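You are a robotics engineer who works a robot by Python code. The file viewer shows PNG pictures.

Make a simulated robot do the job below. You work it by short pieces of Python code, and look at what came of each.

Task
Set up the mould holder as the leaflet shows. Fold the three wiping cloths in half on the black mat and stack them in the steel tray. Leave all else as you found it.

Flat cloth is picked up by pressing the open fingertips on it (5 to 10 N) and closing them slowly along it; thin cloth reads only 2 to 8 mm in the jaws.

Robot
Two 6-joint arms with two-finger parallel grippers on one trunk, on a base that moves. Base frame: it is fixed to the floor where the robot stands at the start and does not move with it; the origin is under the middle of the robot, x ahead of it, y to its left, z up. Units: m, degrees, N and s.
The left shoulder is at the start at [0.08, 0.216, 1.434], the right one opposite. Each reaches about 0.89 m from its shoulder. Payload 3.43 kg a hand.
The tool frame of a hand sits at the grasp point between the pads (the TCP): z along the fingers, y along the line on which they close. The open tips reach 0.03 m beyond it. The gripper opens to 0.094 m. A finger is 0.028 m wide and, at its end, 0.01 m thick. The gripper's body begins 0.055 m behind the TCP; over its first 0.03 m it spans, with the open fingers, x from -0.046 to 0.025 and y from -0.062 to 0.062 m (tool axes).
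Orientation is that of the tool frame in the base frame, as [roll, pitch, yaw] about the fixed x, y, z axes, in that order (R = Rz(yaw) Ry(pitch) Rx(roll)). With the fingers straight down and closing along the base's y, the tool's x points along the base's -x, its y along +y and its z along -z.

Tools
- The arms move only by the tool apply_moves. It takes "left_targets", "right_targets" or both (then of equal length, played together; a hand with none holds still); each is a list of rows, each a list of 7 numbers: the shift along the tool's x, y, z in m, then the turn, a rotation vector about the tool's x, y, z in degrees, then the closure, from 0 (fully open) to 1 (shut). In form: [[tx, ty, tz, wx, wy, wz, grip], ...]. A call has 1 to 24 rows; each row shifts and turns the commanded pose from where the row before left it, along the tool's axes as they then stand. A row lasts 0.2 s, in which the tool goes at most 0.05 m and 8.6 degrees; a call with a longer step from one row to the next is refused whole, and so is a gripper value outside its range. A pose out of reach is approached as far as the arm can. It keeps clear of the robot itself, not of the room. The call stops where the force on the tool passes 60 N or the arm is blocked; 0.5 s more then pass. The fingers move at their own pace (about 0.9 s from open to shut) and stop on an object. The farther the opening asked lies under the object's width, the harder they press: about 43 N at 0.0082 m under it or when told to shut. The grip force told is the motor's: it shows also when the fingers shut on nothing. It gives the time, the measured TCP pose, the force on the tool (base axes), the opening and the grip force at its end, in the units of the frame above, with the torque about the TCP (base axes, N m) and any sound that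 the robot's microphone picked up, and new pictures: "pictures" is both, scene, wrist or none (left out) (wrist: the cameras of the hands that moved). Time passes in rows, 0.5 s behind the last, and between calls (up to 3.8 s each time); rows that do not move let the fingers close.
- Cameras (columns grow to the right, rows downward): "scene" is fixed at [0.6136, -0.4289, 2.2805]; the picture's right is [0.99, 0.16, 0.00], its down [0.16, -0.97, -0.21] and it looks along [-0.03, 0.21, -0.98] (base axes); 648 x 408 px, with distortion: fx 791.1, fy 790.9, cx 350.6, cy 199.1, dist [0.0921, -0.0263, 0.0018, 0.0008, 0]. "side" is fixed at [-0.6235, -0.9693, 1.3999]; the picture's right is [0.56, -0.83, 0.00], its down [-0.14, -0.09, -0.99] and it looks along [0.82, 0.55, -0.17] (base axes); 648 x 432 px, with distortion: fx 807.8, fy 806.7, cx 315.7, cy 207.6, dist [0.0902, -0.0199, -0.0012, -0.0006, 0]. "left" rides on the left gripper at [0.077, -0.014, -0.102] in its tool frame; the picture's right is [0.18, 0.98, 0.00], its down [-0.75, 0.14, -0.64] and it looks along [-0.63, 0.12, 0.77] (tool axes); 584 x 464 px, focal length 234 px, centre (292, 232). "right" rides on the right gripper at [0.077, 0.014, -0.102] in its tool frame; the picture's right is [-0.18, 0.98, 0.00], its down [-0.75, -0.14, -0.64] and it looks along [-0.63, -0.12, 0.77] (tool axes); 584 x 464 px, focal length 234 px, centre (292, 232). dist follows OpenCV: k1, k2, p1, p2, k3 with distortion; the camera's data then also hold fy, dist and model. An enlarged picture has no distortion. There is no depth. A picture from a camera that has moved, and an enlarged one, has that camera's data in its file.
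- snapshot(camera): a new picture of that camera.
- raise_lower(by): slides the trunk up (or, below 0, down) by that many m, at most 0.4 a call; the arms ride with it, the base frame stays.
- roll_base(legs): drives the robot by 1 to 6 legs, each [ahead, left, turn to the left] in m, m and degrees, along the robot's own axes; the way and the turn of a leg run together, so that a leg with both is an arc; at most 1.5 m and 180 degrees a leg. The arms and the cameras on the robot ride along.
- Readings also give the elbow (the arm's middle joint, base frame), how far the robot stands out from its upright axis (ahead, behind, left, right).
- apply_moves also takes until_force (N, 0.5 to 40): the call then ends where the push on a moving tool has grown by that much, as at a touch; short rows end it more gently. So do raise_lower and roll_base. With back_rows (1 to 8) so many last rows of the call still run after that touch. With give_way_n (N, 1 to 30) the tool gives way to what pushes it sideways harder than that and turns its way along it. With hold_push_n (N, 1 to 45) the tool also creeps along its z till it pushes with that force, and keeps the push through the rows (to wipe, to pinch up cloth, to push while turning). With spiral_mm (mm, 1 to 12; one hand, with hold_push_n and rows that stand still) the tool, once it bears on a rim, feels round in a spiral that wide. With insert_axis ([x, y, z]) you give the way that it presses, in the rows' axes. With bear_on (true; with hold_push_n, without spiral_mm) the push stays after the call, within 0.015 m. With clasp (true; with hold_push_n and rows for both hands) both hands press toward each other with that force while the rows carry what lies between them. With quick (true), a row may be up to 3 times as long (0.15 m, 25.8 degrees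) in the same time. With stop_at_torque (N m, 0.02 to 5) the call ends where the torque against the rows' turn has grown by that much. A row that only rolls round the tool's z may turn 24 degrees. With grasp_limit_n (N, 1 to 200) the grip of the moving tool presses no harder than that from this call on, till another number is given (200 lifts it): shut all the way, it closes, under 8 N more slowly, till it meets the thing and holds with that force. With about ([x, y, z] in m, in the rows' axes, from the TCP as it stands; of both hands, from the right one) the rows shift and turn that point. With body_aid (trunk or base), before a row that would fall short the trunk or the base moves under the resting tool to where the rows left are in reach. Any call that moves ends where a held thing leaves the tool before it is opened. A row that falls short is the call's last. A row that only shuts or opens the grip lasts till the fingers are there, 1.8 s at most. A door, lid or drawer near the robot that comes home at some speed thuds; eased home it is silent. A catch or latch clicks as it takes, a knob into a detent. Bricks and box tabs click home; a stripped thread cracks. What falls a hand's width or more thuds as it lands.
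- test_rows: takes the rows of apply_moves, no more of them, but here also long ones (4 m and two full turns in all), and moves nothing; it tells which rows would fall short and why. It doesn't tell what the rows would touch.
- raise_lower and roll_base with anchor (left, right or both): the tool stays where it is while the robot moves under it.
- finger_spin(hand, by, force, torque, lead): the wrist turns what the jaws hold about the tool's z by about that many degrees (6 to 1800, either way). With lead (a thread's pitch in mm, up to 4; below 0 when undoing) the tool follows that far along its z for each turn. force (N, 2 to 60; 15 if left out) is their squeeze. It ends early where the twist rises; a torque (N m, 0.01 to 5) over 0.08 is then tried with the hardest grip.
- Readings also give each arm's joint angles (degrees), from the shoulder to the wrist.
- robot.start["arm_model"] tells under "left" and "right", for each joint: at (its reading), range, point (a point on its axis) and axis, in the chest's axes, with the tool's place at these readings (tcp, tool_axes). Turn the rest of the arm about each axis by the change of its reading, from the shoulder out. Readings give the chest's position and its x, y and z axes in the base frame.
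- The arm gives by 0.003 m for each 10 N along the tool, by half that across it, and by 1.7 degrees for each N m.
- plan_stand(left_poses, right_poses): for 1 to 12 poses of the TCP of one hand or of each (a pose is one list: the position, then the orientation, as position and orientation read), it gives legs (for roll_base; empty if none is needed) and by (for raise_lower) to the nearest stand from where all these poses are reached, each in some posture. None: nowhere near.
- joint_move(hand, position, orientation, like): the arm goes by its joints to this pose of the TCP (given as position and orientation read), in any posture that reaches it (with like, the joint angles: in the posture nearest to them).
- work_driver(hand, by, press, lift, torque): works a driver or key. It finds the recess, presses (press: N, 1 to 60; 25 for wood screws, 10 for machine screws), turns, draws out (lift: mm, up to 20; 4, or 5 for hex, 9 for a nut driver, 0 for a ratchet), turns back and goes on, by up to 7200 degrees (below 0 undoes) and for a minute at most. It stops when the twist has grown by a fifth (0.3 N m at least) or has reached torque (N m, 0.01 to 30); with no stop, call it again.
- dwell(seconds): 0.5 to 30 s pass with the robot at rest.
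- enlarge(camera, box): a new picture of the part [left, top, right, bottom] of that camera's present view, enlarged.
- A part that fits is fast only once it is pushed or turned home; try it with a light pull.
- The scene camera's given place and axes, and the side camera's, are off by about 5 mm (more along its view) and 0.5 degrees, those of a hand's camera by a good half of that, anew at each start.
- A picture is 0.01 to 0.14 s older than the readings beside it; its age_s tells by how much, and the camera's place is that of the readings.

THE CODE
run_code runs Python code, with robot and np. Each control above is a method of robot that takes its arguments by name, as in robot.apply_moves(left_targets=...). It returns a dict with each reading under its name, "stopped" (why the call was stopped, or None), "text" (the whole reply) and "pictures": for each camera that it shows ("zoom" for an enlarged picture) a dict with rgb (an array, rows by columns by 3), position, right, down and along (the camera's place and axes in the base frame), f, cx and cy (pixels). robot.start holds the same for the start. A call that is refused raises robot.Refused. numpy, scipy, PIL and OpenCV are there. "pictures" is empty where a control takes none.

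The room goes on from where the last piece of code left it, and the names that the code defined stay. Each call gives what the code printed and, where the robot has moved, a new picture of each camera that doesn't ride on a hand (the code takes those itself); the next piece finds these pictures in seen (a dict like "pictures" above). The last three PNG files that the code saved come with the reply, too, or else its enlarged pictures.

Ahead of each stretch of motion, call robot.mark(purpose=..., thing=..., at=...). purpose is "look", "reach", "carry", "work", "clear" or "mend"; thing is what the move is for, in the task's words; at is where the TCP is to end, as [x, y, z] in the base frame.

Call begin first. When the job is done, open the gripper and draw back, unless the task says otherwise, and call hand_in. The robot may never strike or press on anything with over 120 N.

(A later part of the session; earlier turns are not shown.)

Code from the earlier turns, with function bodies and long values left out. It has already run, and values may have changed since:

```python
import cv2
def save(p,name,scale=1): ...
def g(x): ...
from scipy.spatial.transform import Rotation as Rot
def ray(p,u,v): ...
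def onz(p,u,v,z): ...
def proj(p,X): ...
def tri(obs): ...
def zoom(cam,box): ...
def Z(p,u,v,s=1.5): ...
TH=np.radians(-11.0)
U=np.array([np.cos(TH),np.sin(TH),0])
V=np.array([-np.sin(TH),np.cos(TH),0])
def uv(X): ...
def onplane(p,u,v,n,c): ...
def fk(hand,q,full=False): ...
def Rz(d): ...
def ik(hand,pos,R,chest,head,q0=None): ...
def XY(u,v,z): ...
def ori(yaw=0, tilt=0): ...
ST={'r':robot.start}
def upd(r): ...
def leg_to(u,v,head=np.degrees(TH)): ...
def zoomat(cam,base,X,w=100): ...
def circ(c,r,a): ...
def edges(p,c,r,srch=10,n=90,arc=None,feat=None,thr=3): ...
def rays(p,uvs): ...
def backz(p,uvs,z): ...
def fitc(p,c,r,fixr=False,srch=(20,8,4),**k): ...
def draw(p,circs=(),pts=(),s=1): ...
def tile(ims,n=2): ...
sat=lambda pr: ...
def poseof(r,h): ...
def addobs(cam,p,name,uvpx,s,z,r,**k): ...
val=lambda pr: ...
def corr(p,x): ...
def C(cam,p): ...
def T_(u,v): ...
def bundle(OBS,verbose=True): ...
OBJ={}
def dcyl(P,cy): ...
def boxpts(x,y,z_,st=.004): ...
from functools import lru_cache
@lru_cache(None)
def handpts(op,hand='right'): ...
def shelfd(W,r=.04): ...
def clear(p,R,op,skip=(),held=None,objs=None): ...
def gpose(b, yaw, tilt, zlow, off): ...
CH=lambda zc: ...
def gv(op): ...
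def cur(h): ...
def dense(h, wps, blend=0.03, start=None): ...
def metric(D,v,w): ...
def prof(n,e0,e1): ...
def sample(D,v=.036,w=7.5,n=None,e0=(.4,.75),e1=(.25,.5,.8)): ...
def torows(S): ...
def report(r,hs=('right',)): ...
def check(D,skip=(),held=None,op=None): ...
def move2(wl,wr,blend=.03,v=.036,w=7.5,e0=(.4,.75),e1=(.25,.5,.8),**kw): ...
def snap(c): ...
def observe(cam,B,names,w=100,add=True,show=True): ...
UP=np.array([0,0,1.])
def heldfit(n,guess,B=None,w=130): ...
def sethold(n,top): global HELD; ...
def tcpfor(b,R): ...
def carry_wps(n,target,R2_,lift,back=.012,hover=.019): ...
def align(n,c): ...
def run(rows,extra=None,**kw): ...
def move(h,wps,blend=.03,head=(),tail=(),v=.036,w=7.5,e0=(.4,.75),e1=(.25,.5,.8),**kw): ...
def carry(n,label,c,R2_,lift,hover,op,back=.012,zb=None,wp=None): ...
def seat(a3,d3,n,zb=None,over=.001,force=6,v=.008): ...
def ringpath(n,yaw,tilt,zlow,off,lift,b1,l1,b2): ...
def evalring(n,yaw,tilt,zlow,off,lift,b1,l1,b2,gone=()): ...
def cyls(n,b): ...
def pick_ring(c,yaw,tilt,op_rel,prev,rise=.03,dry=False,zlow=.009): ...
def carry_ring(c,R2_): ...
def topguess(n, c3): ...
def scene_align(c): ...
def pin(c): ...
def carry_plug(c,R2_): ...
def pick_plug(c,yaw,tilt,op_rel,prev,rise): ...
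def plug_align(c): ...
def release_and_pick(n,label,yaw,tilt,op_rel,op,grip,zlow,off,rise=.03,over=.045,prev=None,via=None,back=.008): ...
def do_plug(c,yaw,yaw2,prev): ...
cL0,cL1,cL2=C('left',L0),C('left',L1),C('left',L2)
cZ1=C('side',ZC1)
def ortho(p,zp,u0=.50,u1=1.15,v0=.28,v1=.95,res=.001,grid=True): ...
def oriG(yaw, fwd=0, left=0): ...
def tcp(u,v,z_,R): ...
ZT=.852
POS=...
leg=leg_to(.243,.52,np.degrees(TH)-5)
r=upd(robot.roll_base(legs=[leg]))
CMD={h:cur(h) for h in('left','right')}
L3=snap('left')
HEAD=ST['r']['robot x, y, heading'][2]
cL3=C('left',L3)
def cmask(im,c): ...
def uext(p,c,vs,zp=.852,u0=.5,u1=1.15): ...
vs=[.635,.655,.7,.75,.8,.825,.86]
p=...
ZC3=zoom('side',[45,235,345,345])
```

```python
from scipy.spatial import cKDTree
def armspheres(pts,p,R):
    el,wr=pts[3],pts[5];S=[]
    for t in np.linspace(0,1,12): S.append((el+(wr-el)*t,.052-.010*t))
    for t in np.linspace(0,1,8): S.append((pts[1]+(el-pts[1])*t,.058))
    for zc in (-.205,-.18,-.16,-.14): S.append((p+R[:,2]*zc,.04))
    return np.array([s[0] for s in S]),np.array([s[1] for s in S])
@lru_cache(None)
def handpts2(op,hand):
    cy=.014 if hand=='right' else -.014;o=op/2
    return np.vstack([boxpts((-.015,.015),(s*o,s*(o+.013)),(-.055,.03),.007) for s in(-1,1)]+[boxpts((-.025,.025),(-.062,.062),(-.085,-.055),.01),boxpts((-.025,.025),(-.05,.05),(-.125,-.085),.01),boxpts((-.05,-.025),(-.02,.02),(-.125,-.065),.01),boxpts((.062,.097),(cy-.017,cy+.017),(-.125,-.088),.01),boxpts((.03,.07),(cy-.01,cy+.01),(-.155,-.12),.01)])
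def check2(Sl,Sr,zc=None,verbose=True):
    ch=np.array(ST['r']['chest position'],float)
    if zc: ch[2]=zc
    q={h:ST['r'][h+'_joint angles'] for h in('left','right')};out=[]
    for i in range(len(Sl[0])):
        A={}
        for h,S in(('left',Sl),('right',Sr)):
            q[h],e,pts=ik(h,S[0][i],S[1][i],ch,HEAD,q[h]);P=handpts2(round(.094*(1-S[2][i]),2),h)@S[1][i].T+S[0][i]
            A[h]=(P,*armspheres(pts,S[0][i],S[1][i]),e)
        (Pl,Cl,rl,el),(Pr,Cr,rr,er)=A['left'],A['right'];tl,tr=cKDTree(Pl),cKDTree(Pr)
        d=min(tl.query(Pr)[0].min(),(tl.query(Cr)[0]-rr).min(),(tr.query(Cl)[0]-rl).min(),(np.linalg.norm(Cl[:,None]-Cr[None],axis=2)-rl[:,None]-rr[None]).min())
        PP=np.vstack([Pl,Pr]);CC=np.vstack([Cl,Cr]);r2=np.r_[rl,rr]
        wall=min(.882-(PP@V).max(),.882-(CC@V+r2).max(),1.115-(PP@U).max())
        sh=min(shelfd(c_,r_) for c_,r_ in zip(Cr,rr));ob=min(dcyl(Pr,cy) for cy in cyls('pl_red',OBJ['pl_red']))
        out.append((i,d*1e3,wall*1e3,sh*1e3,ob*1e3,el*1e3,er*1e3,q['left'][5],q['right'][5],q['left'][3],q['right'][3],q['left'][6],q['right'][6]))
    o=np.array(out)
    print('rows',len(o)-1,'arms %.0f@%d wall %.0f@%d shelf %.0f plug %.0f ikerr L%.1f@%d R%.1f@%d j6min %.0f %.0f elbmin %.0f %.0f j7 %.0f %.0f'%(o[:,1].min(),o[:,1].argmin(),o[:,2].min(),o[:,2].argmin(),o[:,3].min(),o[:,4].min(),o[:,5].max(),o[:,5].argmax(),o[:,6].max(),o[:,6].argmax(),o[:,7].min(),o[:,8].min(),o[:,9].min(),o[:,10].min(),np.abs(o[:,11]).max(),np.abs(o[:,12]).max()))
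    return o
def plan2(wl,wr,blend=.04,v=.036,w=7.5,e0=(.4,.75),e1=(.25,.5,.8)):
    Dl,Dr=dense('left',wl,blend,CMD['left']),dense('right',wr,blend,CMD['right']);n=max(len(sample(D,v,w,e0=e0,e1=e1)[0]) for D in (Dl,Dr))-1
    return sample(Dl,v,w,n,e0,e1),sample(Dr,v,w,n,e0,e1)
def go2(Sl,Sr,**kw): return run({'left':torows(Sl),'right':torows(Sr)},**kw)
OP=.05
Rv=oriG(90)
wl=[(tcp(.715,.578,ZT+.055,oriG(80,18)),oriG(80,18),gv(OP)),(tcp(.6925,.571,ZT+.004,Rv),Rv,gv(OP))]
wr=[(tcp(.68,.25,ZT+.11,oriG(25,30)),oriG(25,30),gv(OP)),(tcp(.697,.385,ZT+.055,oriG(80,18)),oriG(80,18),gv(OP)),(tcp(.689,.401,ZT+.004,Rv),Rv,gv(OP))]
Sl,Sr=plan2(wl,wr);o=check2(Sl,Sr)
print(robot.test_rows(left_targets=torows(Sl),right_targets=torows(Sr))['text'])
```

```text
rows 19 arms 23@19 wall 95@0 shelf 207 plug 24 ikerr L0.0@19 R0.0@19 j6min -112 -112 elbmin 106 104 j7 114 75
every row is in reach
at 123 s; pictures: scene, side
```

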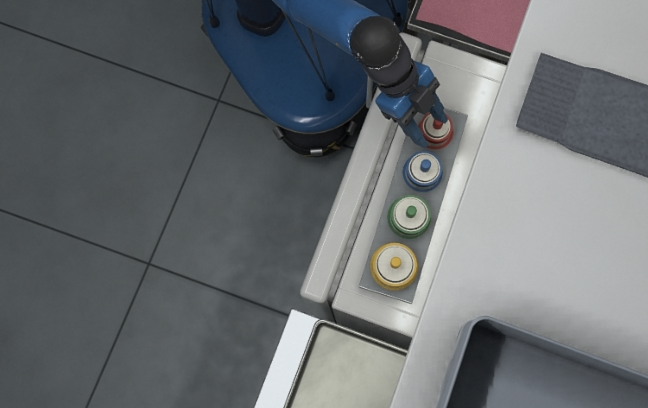

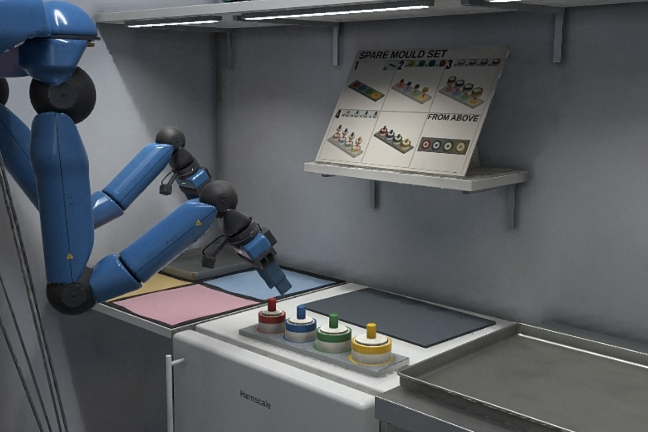

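```python
robot.mark(purpose='reach',thing='pink wiping cloth',at=wr[-1][0].tolist())
r=go2(Sl,Sr)
def views(box=(60,240,300,350),s=1.7):
    global VL,VR,VS
    VL,VR=snap('left'),snap('right');VS=zoom('side',list(box))
    save(np.hstack([VL['rgb'][::-1,::-1],VR['rgb'][::-1,::-1]]),'a.png',1.4);save(g(VS),'b.png',s)
views()
```

```text
left uv [0.6921 0.5694 0.8861] ori [180.0, 0.2, -100.8] F [0.3, -0.3, 0.5] open 0.051 gf 0.0
right uv [0.6882 0.3999 0.8858] ori [180.0, 0.1, -101.1] F [-0.7, -0.2, 0.2] open 0.0486 gf 0.0
t 126.7 chest z 1.3603 stopped: None ["left joints allow a turn about the tool's z of: [280.0, -50.0]", "right joints allow a turn about the tool's z of: [240.0, -90.0]"]
at 127 s; pictures: scene, side, a.png, b.png
```

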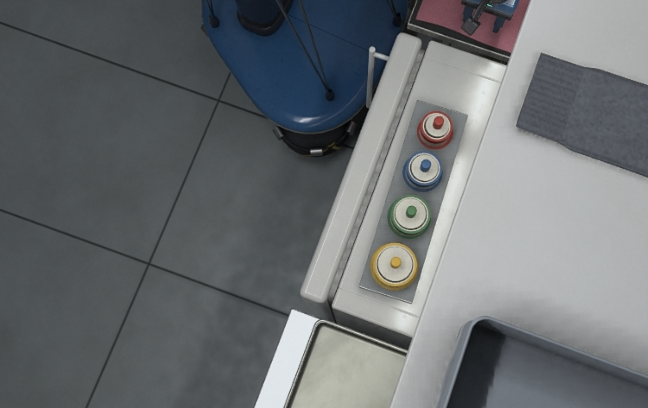

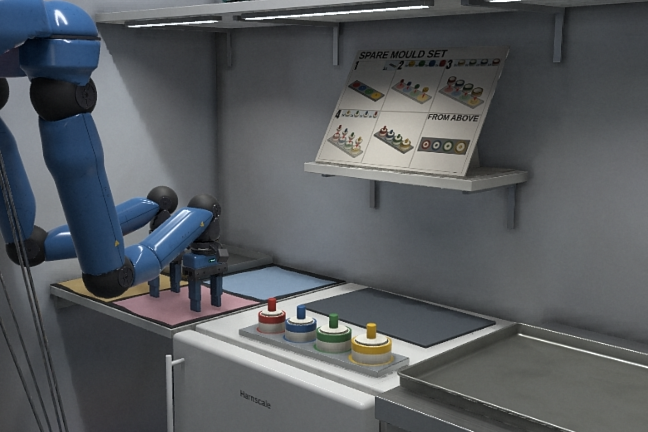

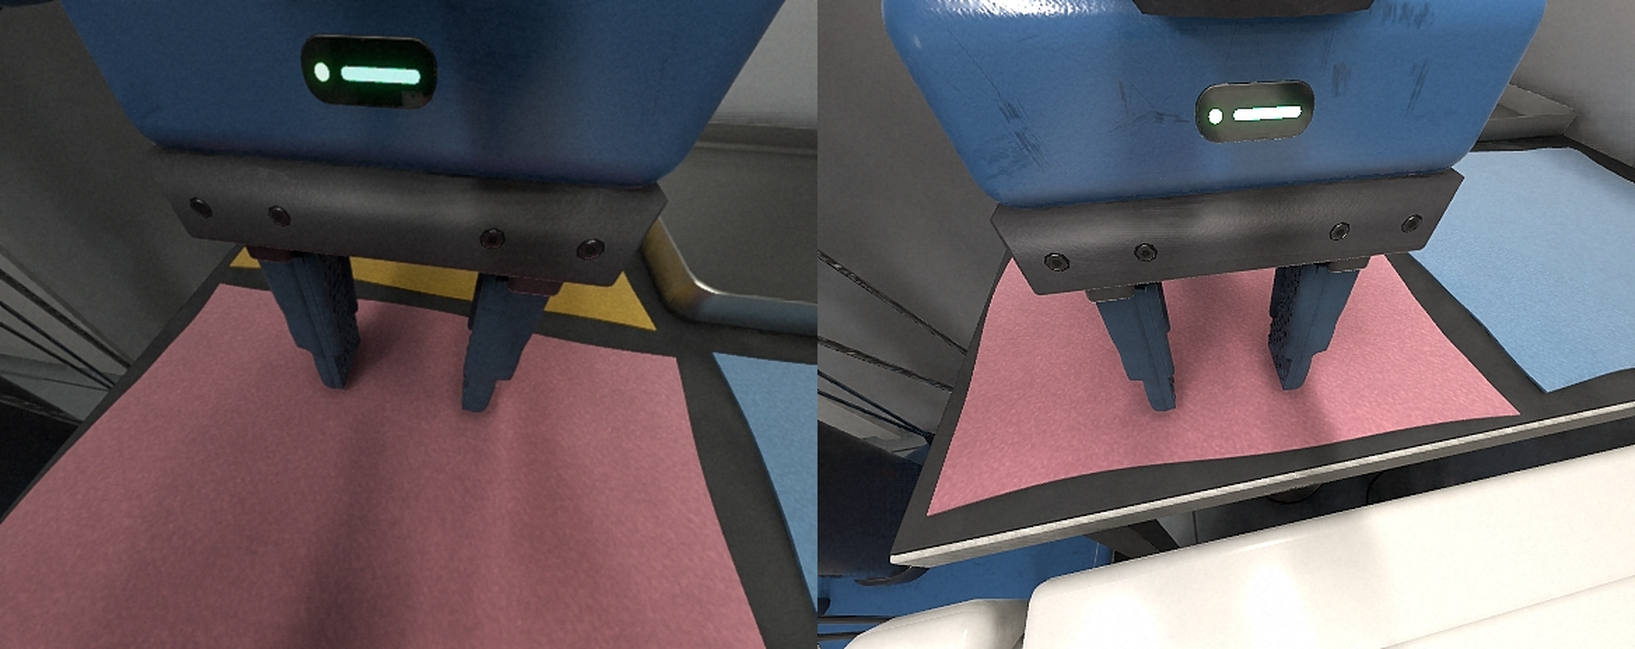

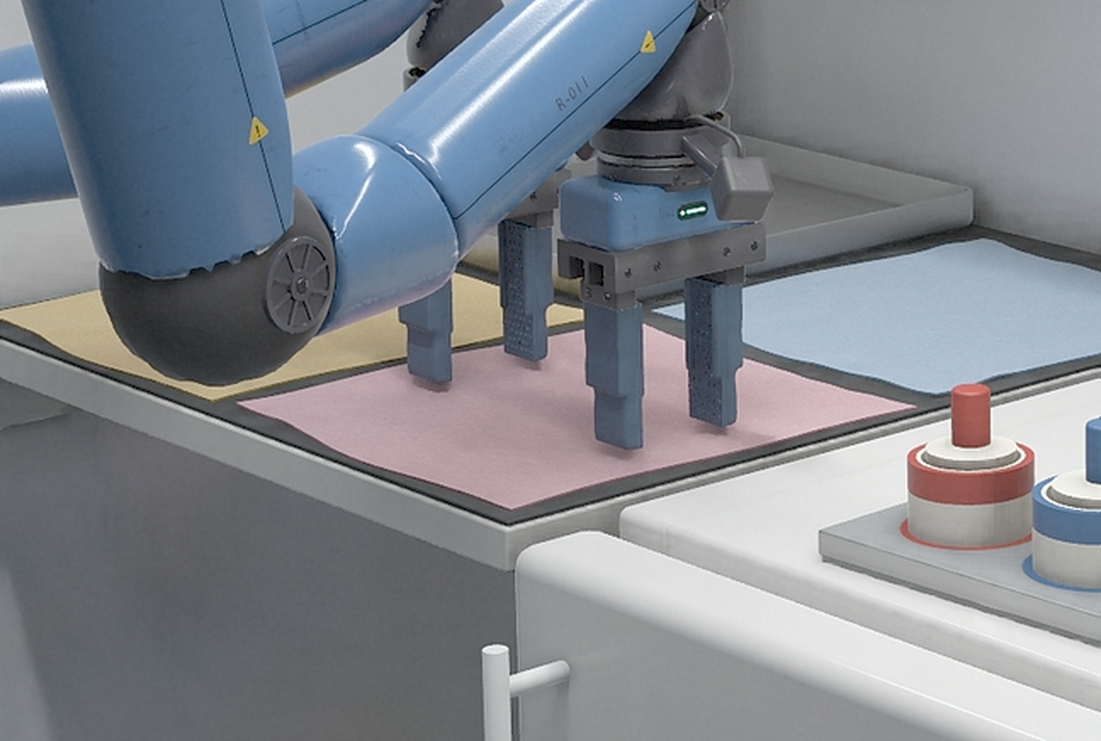

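```python
def pinch(op,hs=('left','right'),push=7,still=5,**kw):
    ops=[op]*still+list(np.arange(op-.006,.0125,-.006))+[0.,0.]
    rows=[[0,0,0,0,0,0,gv(o_)] for o_ in ops]
    r=run({h:rows for h in hs},hold_push_n=push,**kw);return r
robot.mark(purpose='work',thing='pink wiping cloth',at=(cur('right')[0]-UP*.004).tolist())
r=pinch(OP);print(r['text'])
views()
```

```text
left off the aim by [ 0.1297 -0.7202 -4.53  ]
right off the aim by [ 0.1813 -0.2455 -4.44  ]
left uv [0.6925 0.5698 0.8815] ori [-179.9, 0.1, -100.8] F [0.5, -0.9, 1.2] open 0.0374 gf 0.0
right uv [0.689  0.4004 0.8815] ori [179.9, -0.1, -101.2] F [-2.1, -0.1, 1.7] open 0.0374 gf 0.2
t 129.2 chest z 1.3601 stopped: stopped in row 7 (right hand): the held thing left the tool; the commanded pose is now the measured one ["left joints allow a turn about the tool's z of: [280.0, -50.0]", "right joints allow a turn about the tool's z of: [240.0, -90.0]", 'stopped in row 7 (right hand): the held thing left the tool; the commanded pose is now the measured one']
t: 129.2
left_position: [0.7885, 0.4272, 0.8815]
left_orientation: [-179.9, 0.1, -100.8]
left_contact_force: [0.5, -0.9, 1.2]
left_mean force: [-0.63, 0.17, 4.88]
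left_moment: [0.3, 0.21, -0.02]
left_opening: 0.0374
left_grip_force: 0.0
left_joint angles: [-19.1, 6.0, 0.0, 105.7, -0.1, -111.6, 114.4]
left_elbow: [0.536, 0.605, 1.004]
right_position: [0.7527, 0.2616, 0.8815]
right_orientation: [179.9, -0.1, -101.2]
right_contact_force: [-2.1, -0.1, 1.7]
right_mean force: [-1.32, -0.33, 5.21]
right_moment: [-0.02, 0.07, -0.02]
right_opening: 0.0374
right_grip_force: 0.2
right_joint angles: [-20.1, 8.3, 0.0, 102.8, -0.1, -111.2, -74.8]
right_elbow: [0.444, 0.24, 1.007]
left joints allow a turn about the tool's z of: [280.0, -50.0]
right joints allow a turn about the tool's z of: [240.0, -90.0]
trunk travel left (down, up): [-0.692, 0.148]
robot x, y, heading: [0.3361, 0.4649, -16.0]
stands out: [0.5, 0.35, 0.35, 0.37]
chest position: [0.3382, 0.4631, 1.3601]
chest axes: [[0.961, -0.2766, -0.0001], [0.2766, 0.961, 0.0001], [0.0, -0.0001, 1.0]]
stops so far: 1
stopped in row 7 (right hand): the held thing left the tool; the commanded pose is now the measured one
at 129 s; pictures: scene, side, a.png, b.png
```

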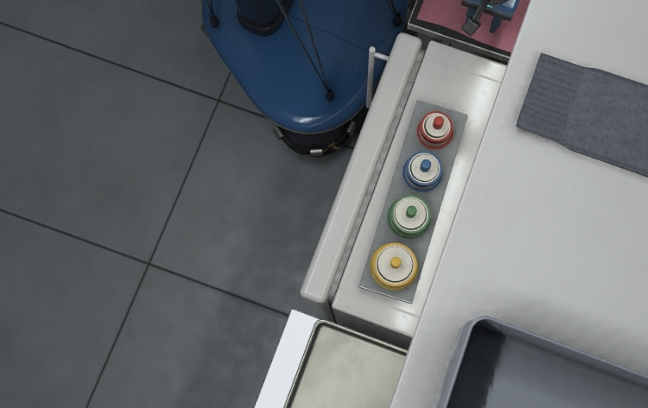

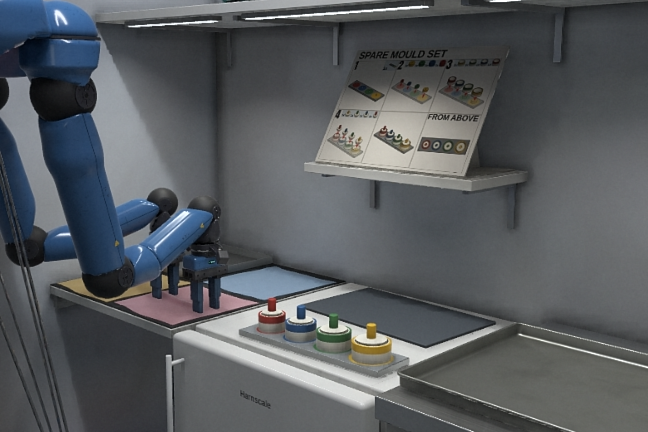

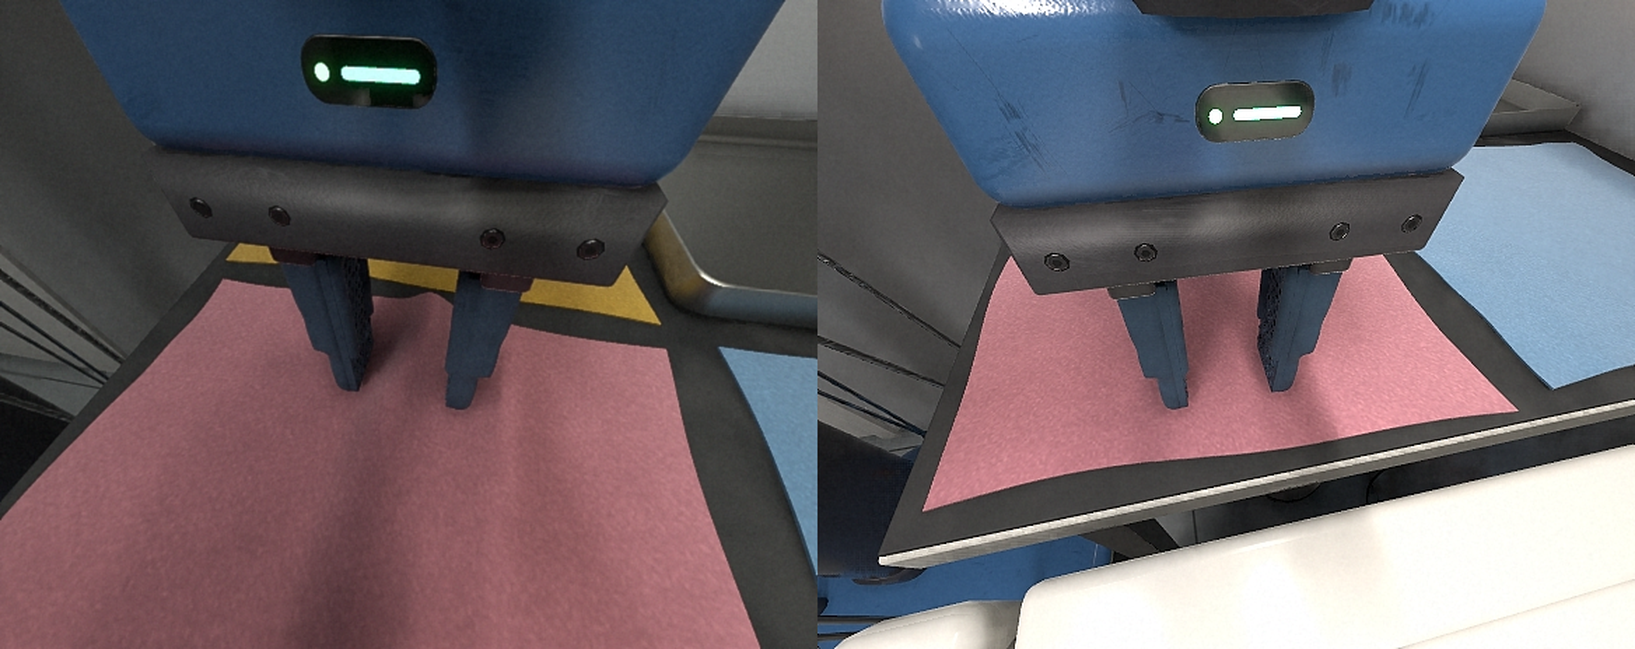

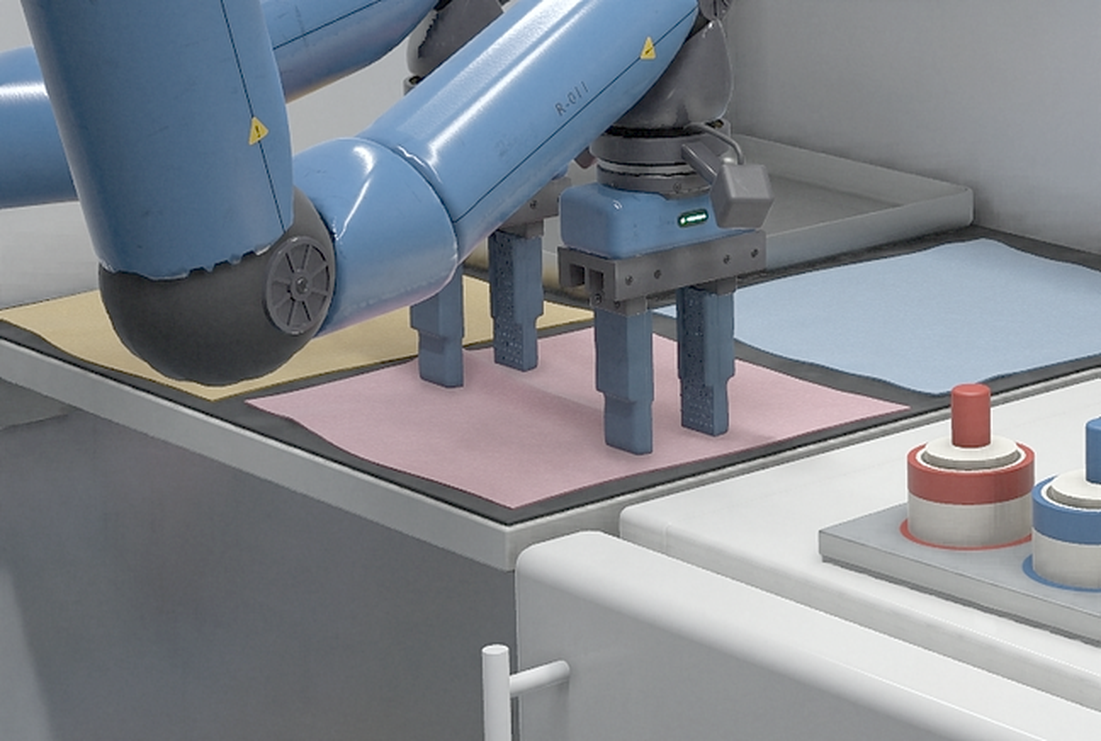

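```python
a=zoom('left',[220,170,360,280]);b=zoom('right',[220,170,360,280])
save(np.hstack([g(a)[::-1,::-1],b['rgb'][::-1,::-1]]),'a.png',1.4)
c=zoom('side',[135,270,243,330]);save(g(c),'b.png',1.7)
save(tile([ortho(C('left',VL),.852,.5,.9,.3,.7,.0006),ortho(C('right',VR),.852,.5,.9,.3,.7,.0006)]),'c.png')
```

```text
at 129 s; pictures: a.png, b.png, c.png
```

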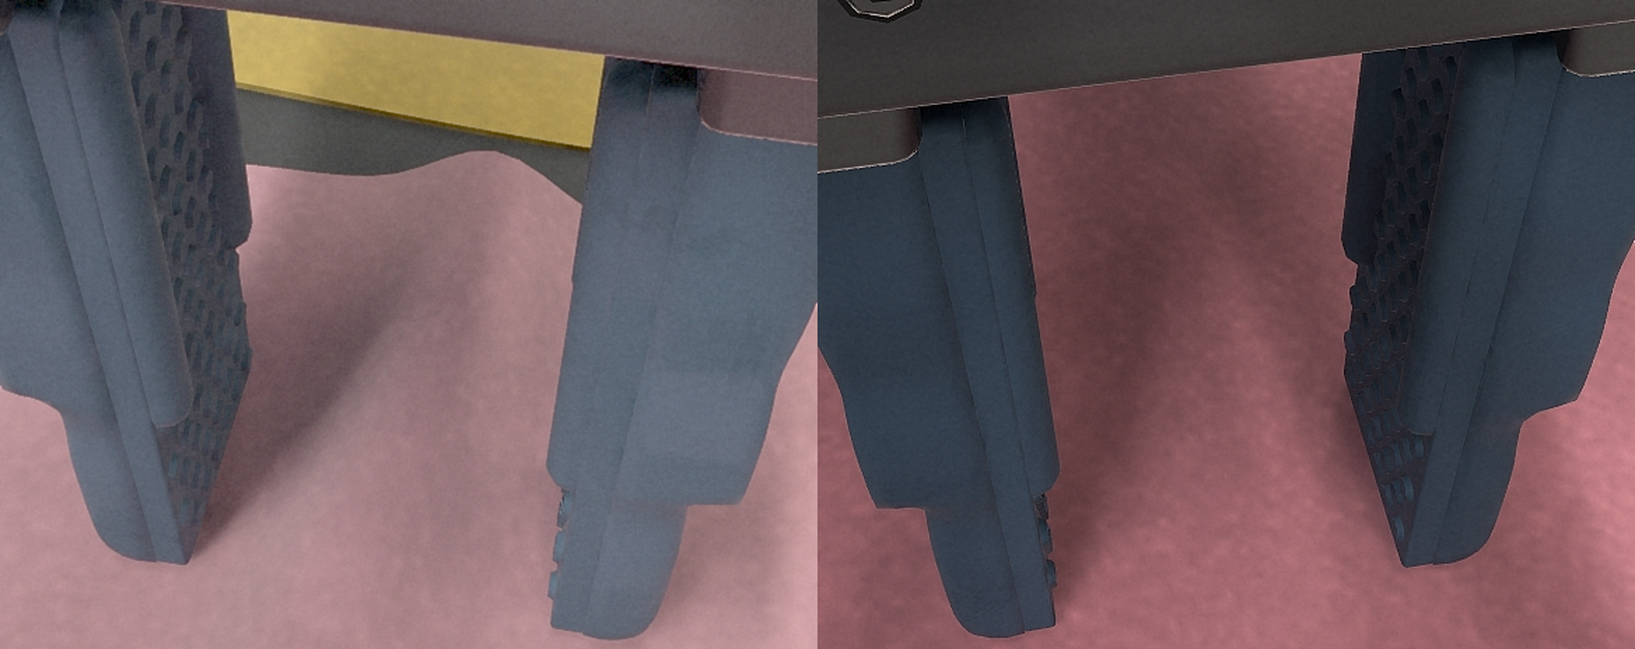

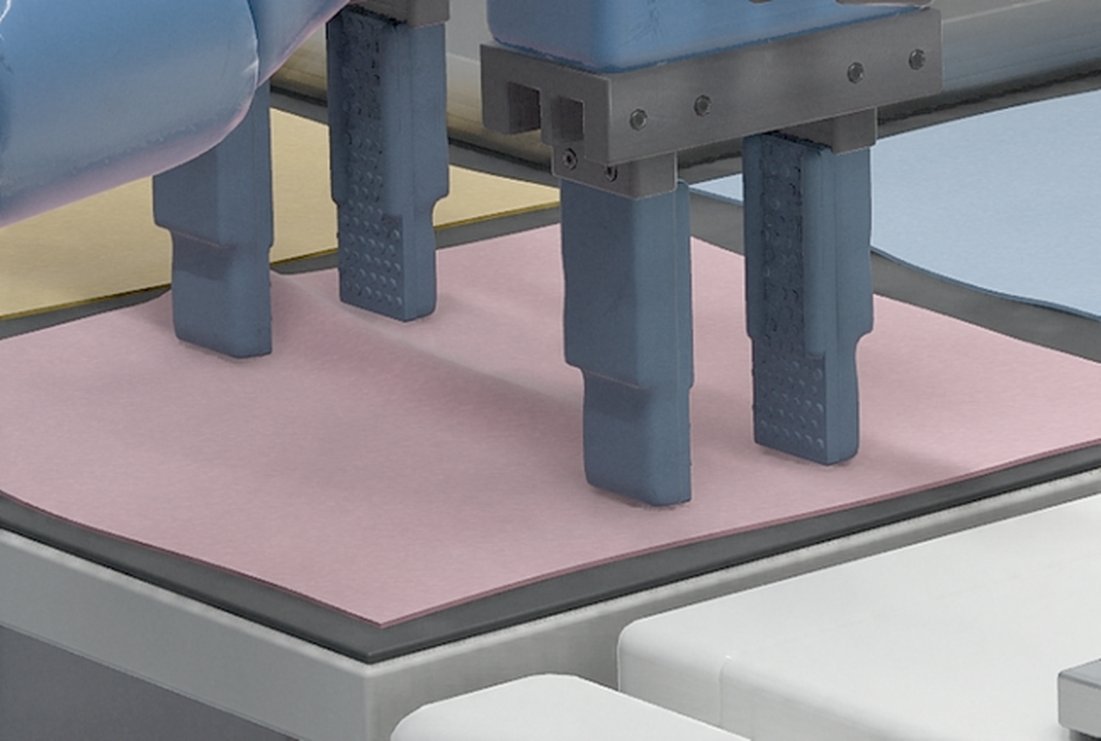

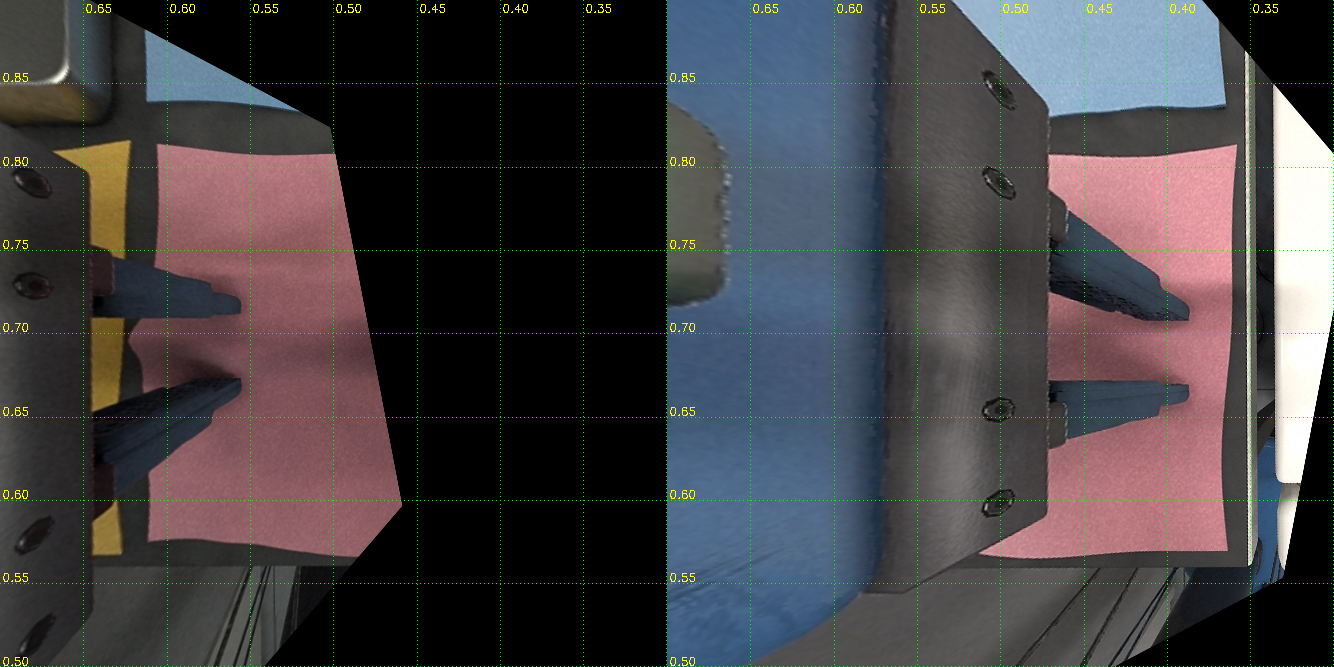

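```python
def pinch(ops,hs=('left','right'),push=7,**kw):
    rows=[[0,0,0,0,0,0,gv(o_)] for o_ in ops]
    return run({h:rows for h in hs},hold_push_n=push,**kw)
r=pinch([.038]*3+[.026,.014,0.])
views()
a=zoom('left',[220,170,360,280]);b=zoom('right',[220,170,360,280])
save(np.hstack([g(a)[::-1,::-1],b['rgb'][::-1,::-1]]),'c.png',1.4)
```

```text
left uv [0.6923 0.5698 0.8812] ori [-179.6, 0.0, -100.9] F [1.7, 0.7, 7.6] open 0.002 gf 43.1
right uv [0.6887 0.4007 0.8813] ori [-179.8, -0.3, -101.2] F [-1.1, -0.3, 6.8] open 0.002 gf 42.9
t 132.1 chest z 1.3603 stopped: None ["left joints allow a turn about the tool's z of: [280.0, -50.0]", "right joints allow a turn about the tool's z of: [240.0, -90.0]"]
at 132 s; pictures: scene, side, a.png, b.png, c.png
```

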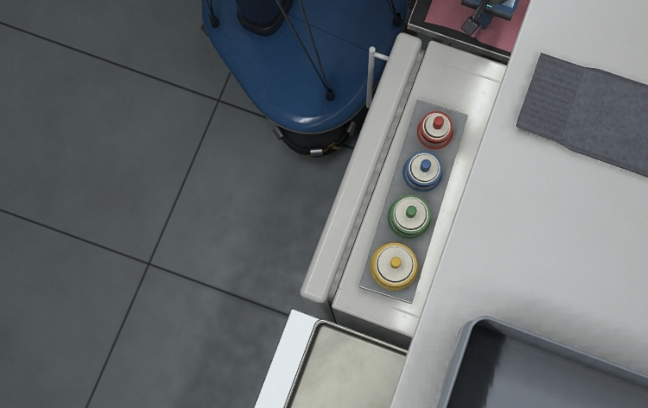

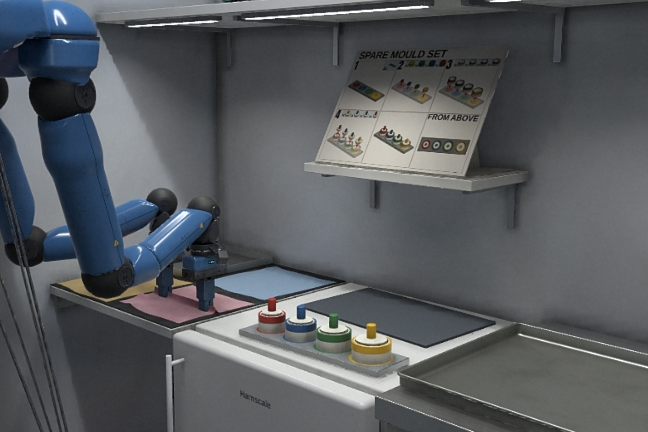

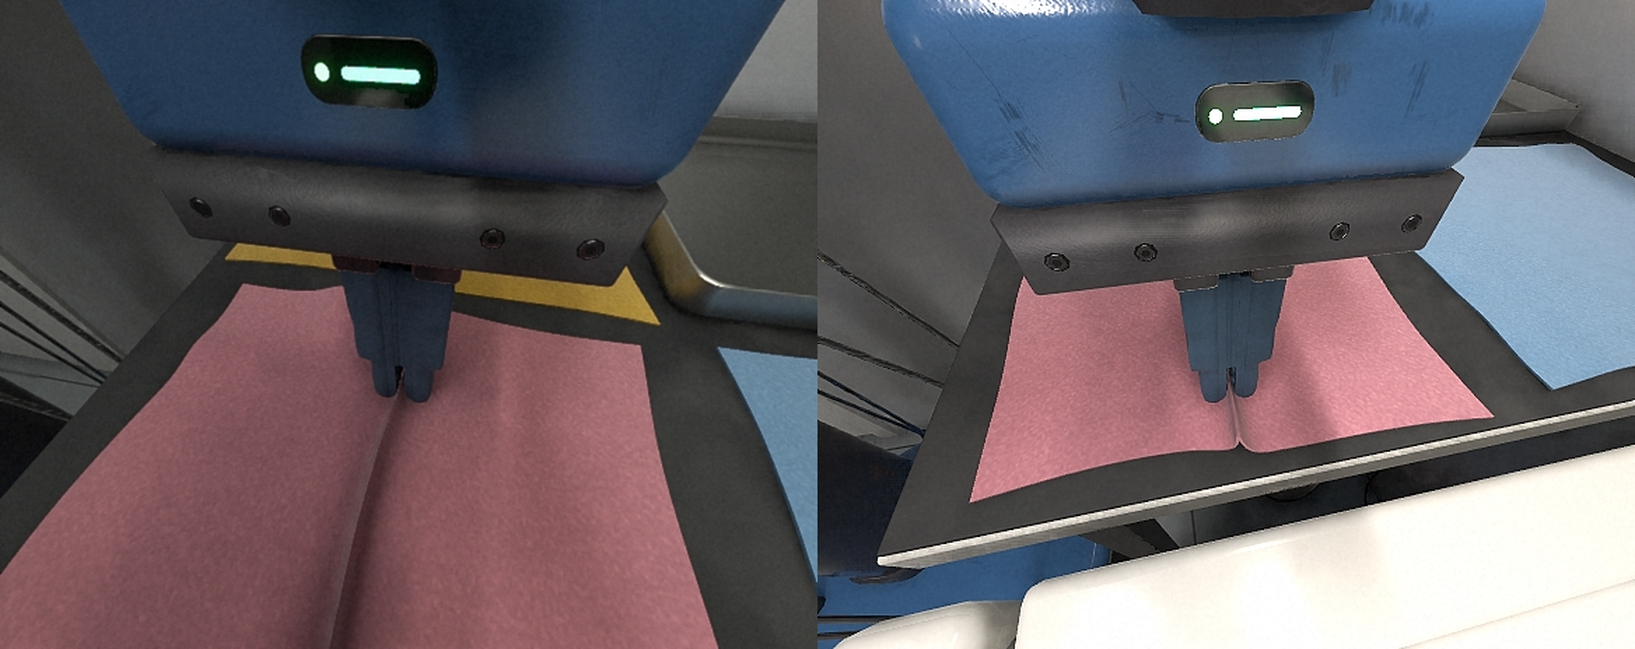

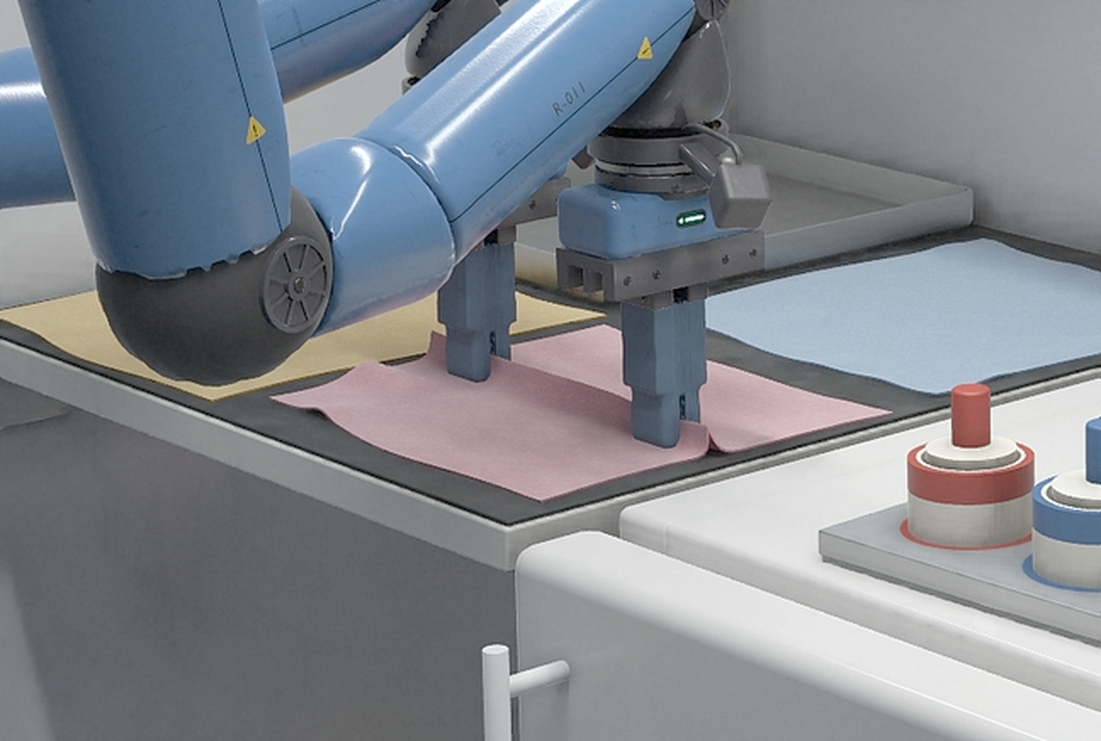

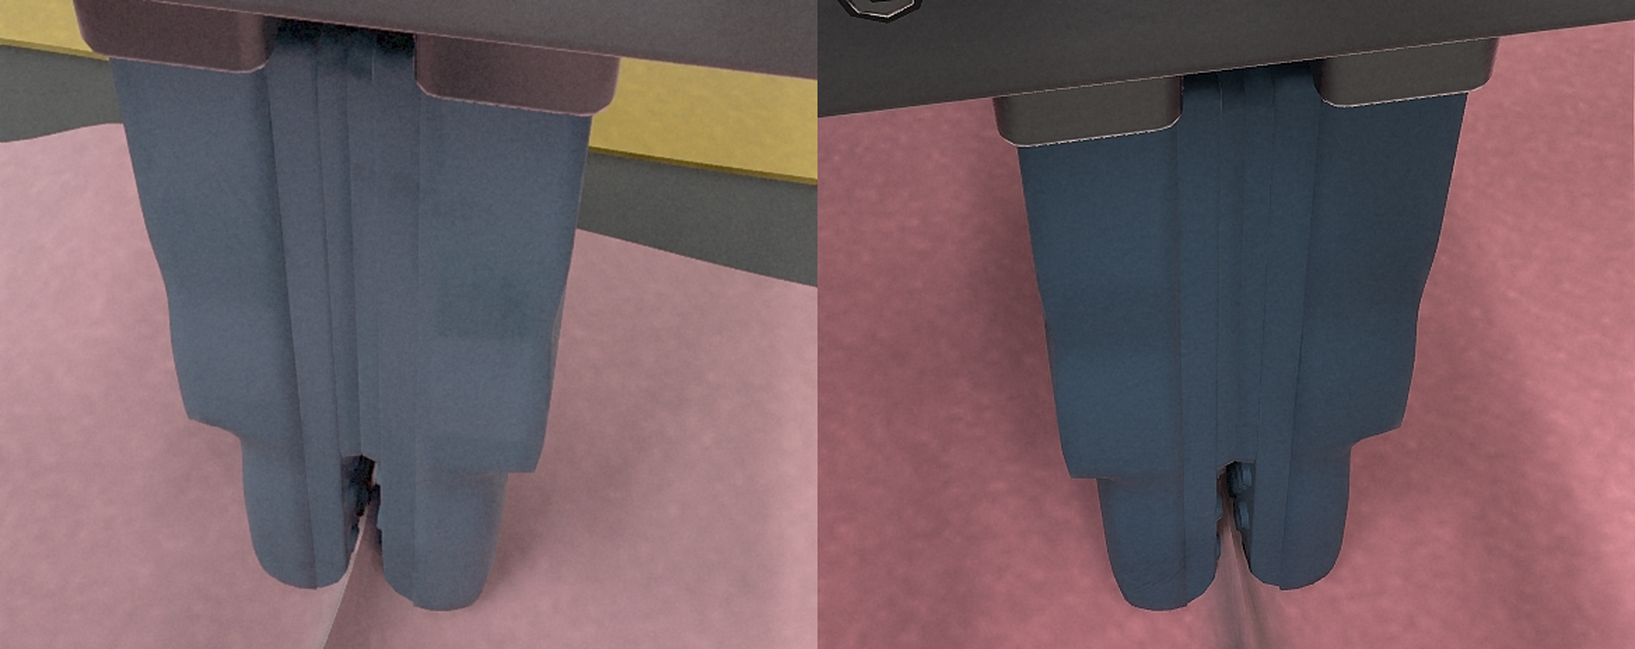

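```python
def tip(h): p,R=cur(h);return uv(p+R[:,2]*.03)
TP={h:tip(h) for h in('left','right')};print(TP)
def both(path,base=None):
    # path: (du,dv,height,R) applied to both fingertips
    B=base or TP
    return [[(tcp(B[h][0]+du,B[h][1]+dv,ZT+z_,R),R) for du,dv,z_,R in path] for h in('left','right')]
wl,wr=both([(.008,0,.05,oriG(90,12)),(.045,0,.11,oriG(90,24)),(.085,0,.135,oriG(90,30))])
Sl,Sr=plan2(wl,wr,v=.024);o=check2(Sl,Sr)
robot.mark(purpose='work',thing='pink wiping cloth',at=wr[-1][0].tolist())
r=go2(Sl,Sr)
views((90,215,290,345))
```

```text
{'left': array([0.6925, 0.5698, 0.8512]), 'right': array([0.6888, 0.4005, 0.8513])}
rows 9 arms 21@0 wall 97@0 shelf 200 plug 144 ikerr L0.0@5 R0.0@4 j6min -111 -111 elbmin 105 103 j7 114 77
left off the aim by [ 1.5521  0.2979 -3.7808]
left uv [0.7641 0.5701 1.0092] ori [-150.2, 0.0, -101.0] F [-1.1, -0.9, -1.0] open 0.002 gf 43.3
right uv [0.7598 0.4004 1.0102] ori [-150.3, 0.0, -101.0] F [-0.4, 1.4, 0.2] open 0.002 gf 43.1
t 134.3 chest z 1.3602 stopped: None ["left joints allow a turn about the tool's z of: [280.0, -60.0]", "right joints allow a turn about the tool's z of: [250.0, -90.0]"]
at 136 s; pictures: scene, side, a.png, b.png
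```

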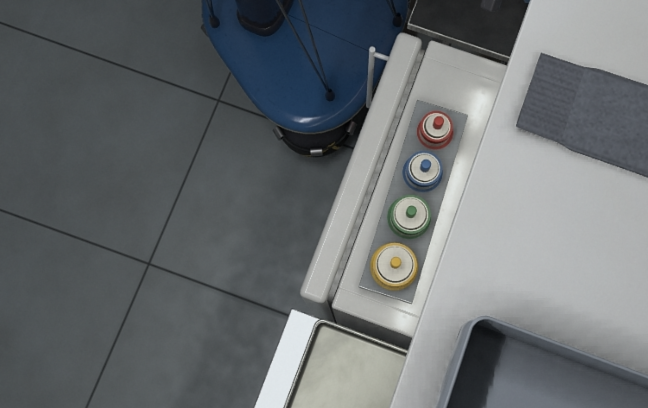

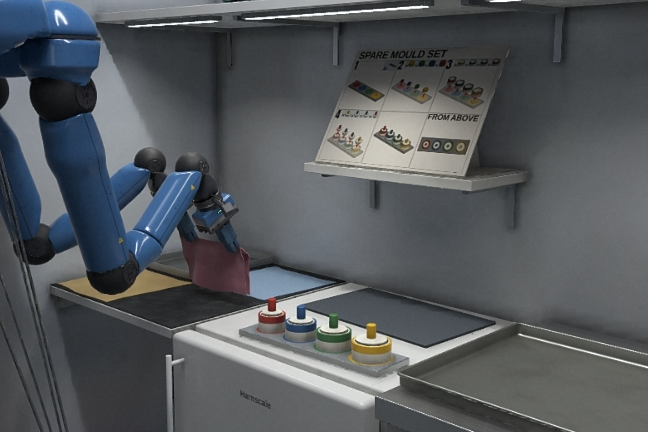

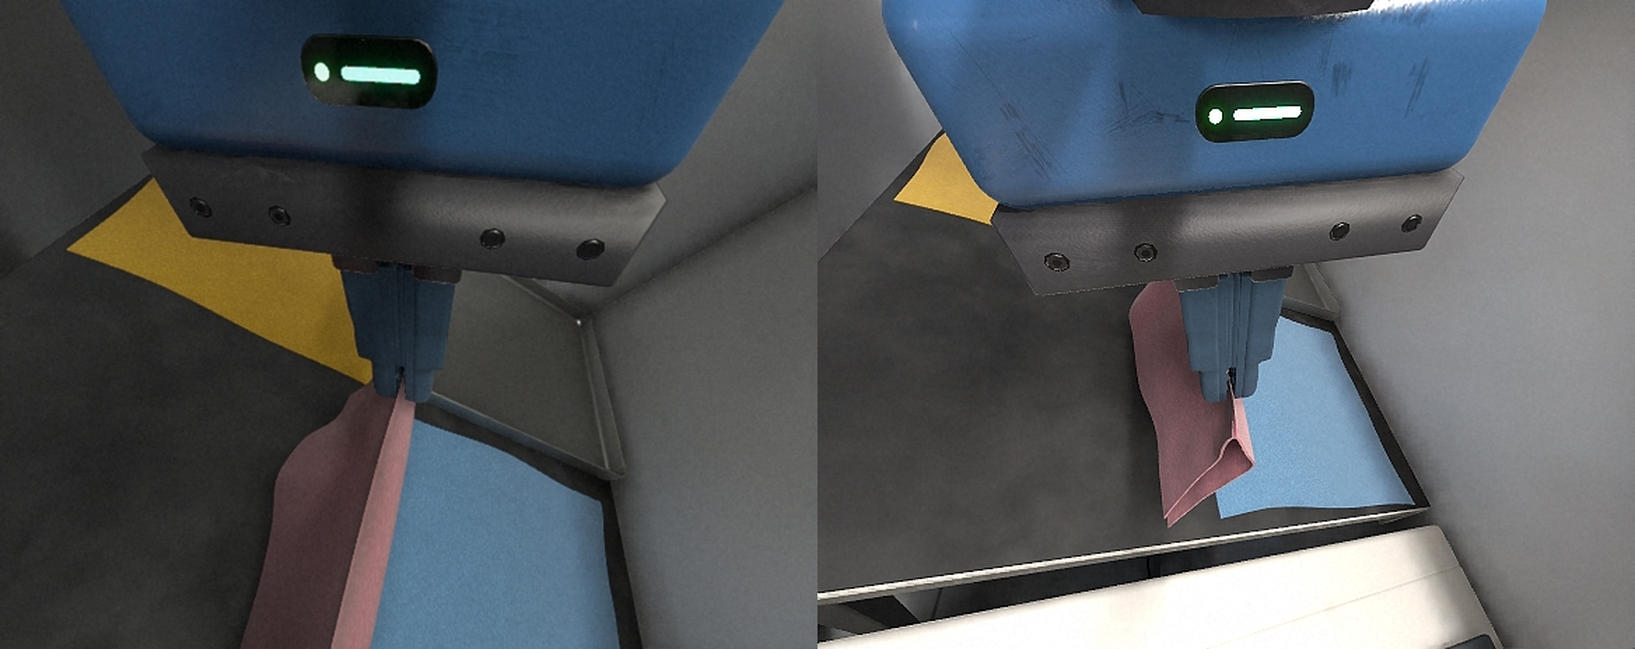

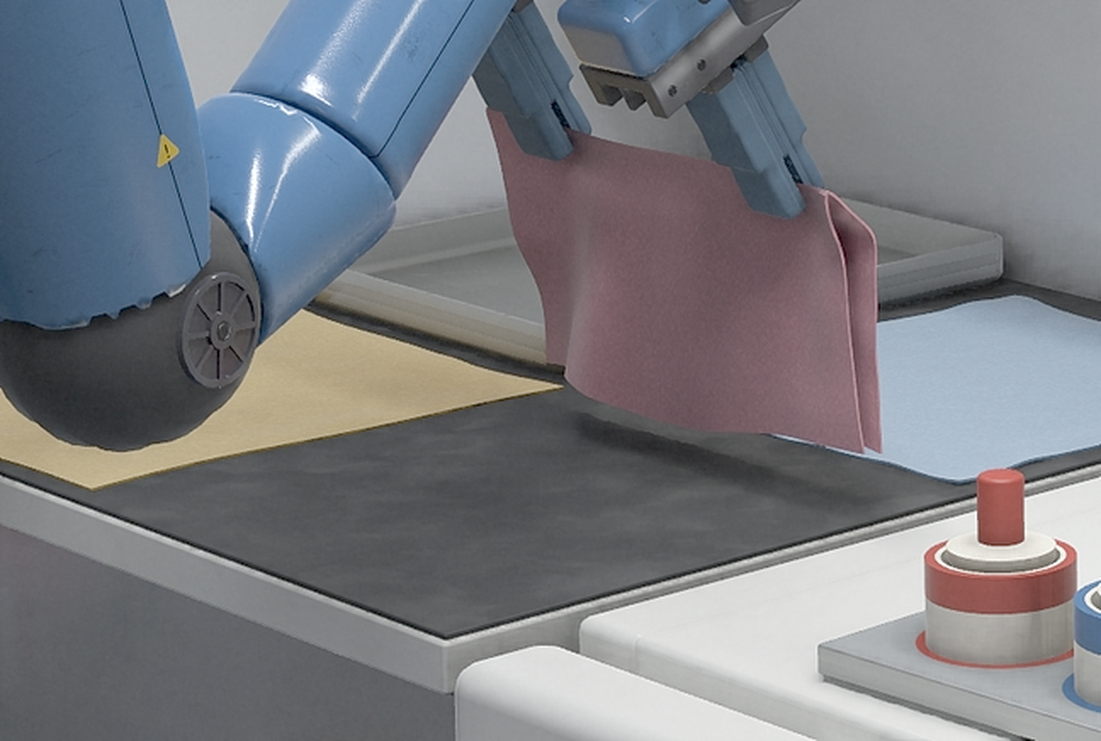

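```python
CMD={h:cur(h) for h in('left','right')}
wl,wr=both([(.06,0,.095,oriG(90,30)),(.005,0,.04,oriG(90,30)),(-.032,0,.008,oriG(90,30))])
Sl,Sr=plan2(wl,wr,v=.022);o=check2(Sl,Sr)
robot.mark(purpose='work',thing='pink wiping cloth',at=wr[-1][0].tolist())
r=go2(Sl,Sr)
views((90,240,270,350))
save(tile([ortho(C('left',VL),.854,.5,.9,.3,.7,.0006),ortho(C('right',VR),.854,.5,.9,.3,.7,.0006)]),'c.png')
```

```text
rows 11 arms 22@5 wall 61@11 shelf 199 plug 158 ikerr L0.0@3 R0.0@3 j6min -103 -102 elbmin 122 120 j7 126 77
left uv [0.6444 0.569  0.8886] ori [-149.8, 0.0, -101.0] F [2.0, 0.9, 4.3] open 0.002 gf 43.1
right uv [0.6417 0.4003 0.8856] ori [-150.0, 0.2, -101.0] F [-0.5, 0.6, 1.4] open 0.002 gf 43.2
t 138.8 chest z 1.3604 stopped: None ["left joints allow a turn about the tool's z of: [290.0, -40.0]", "right joints allow a turn about the tool's z of: [240.0, -100.0]"]
at 139 s; pictures: scene, side, a.png, b.png, c.png
```

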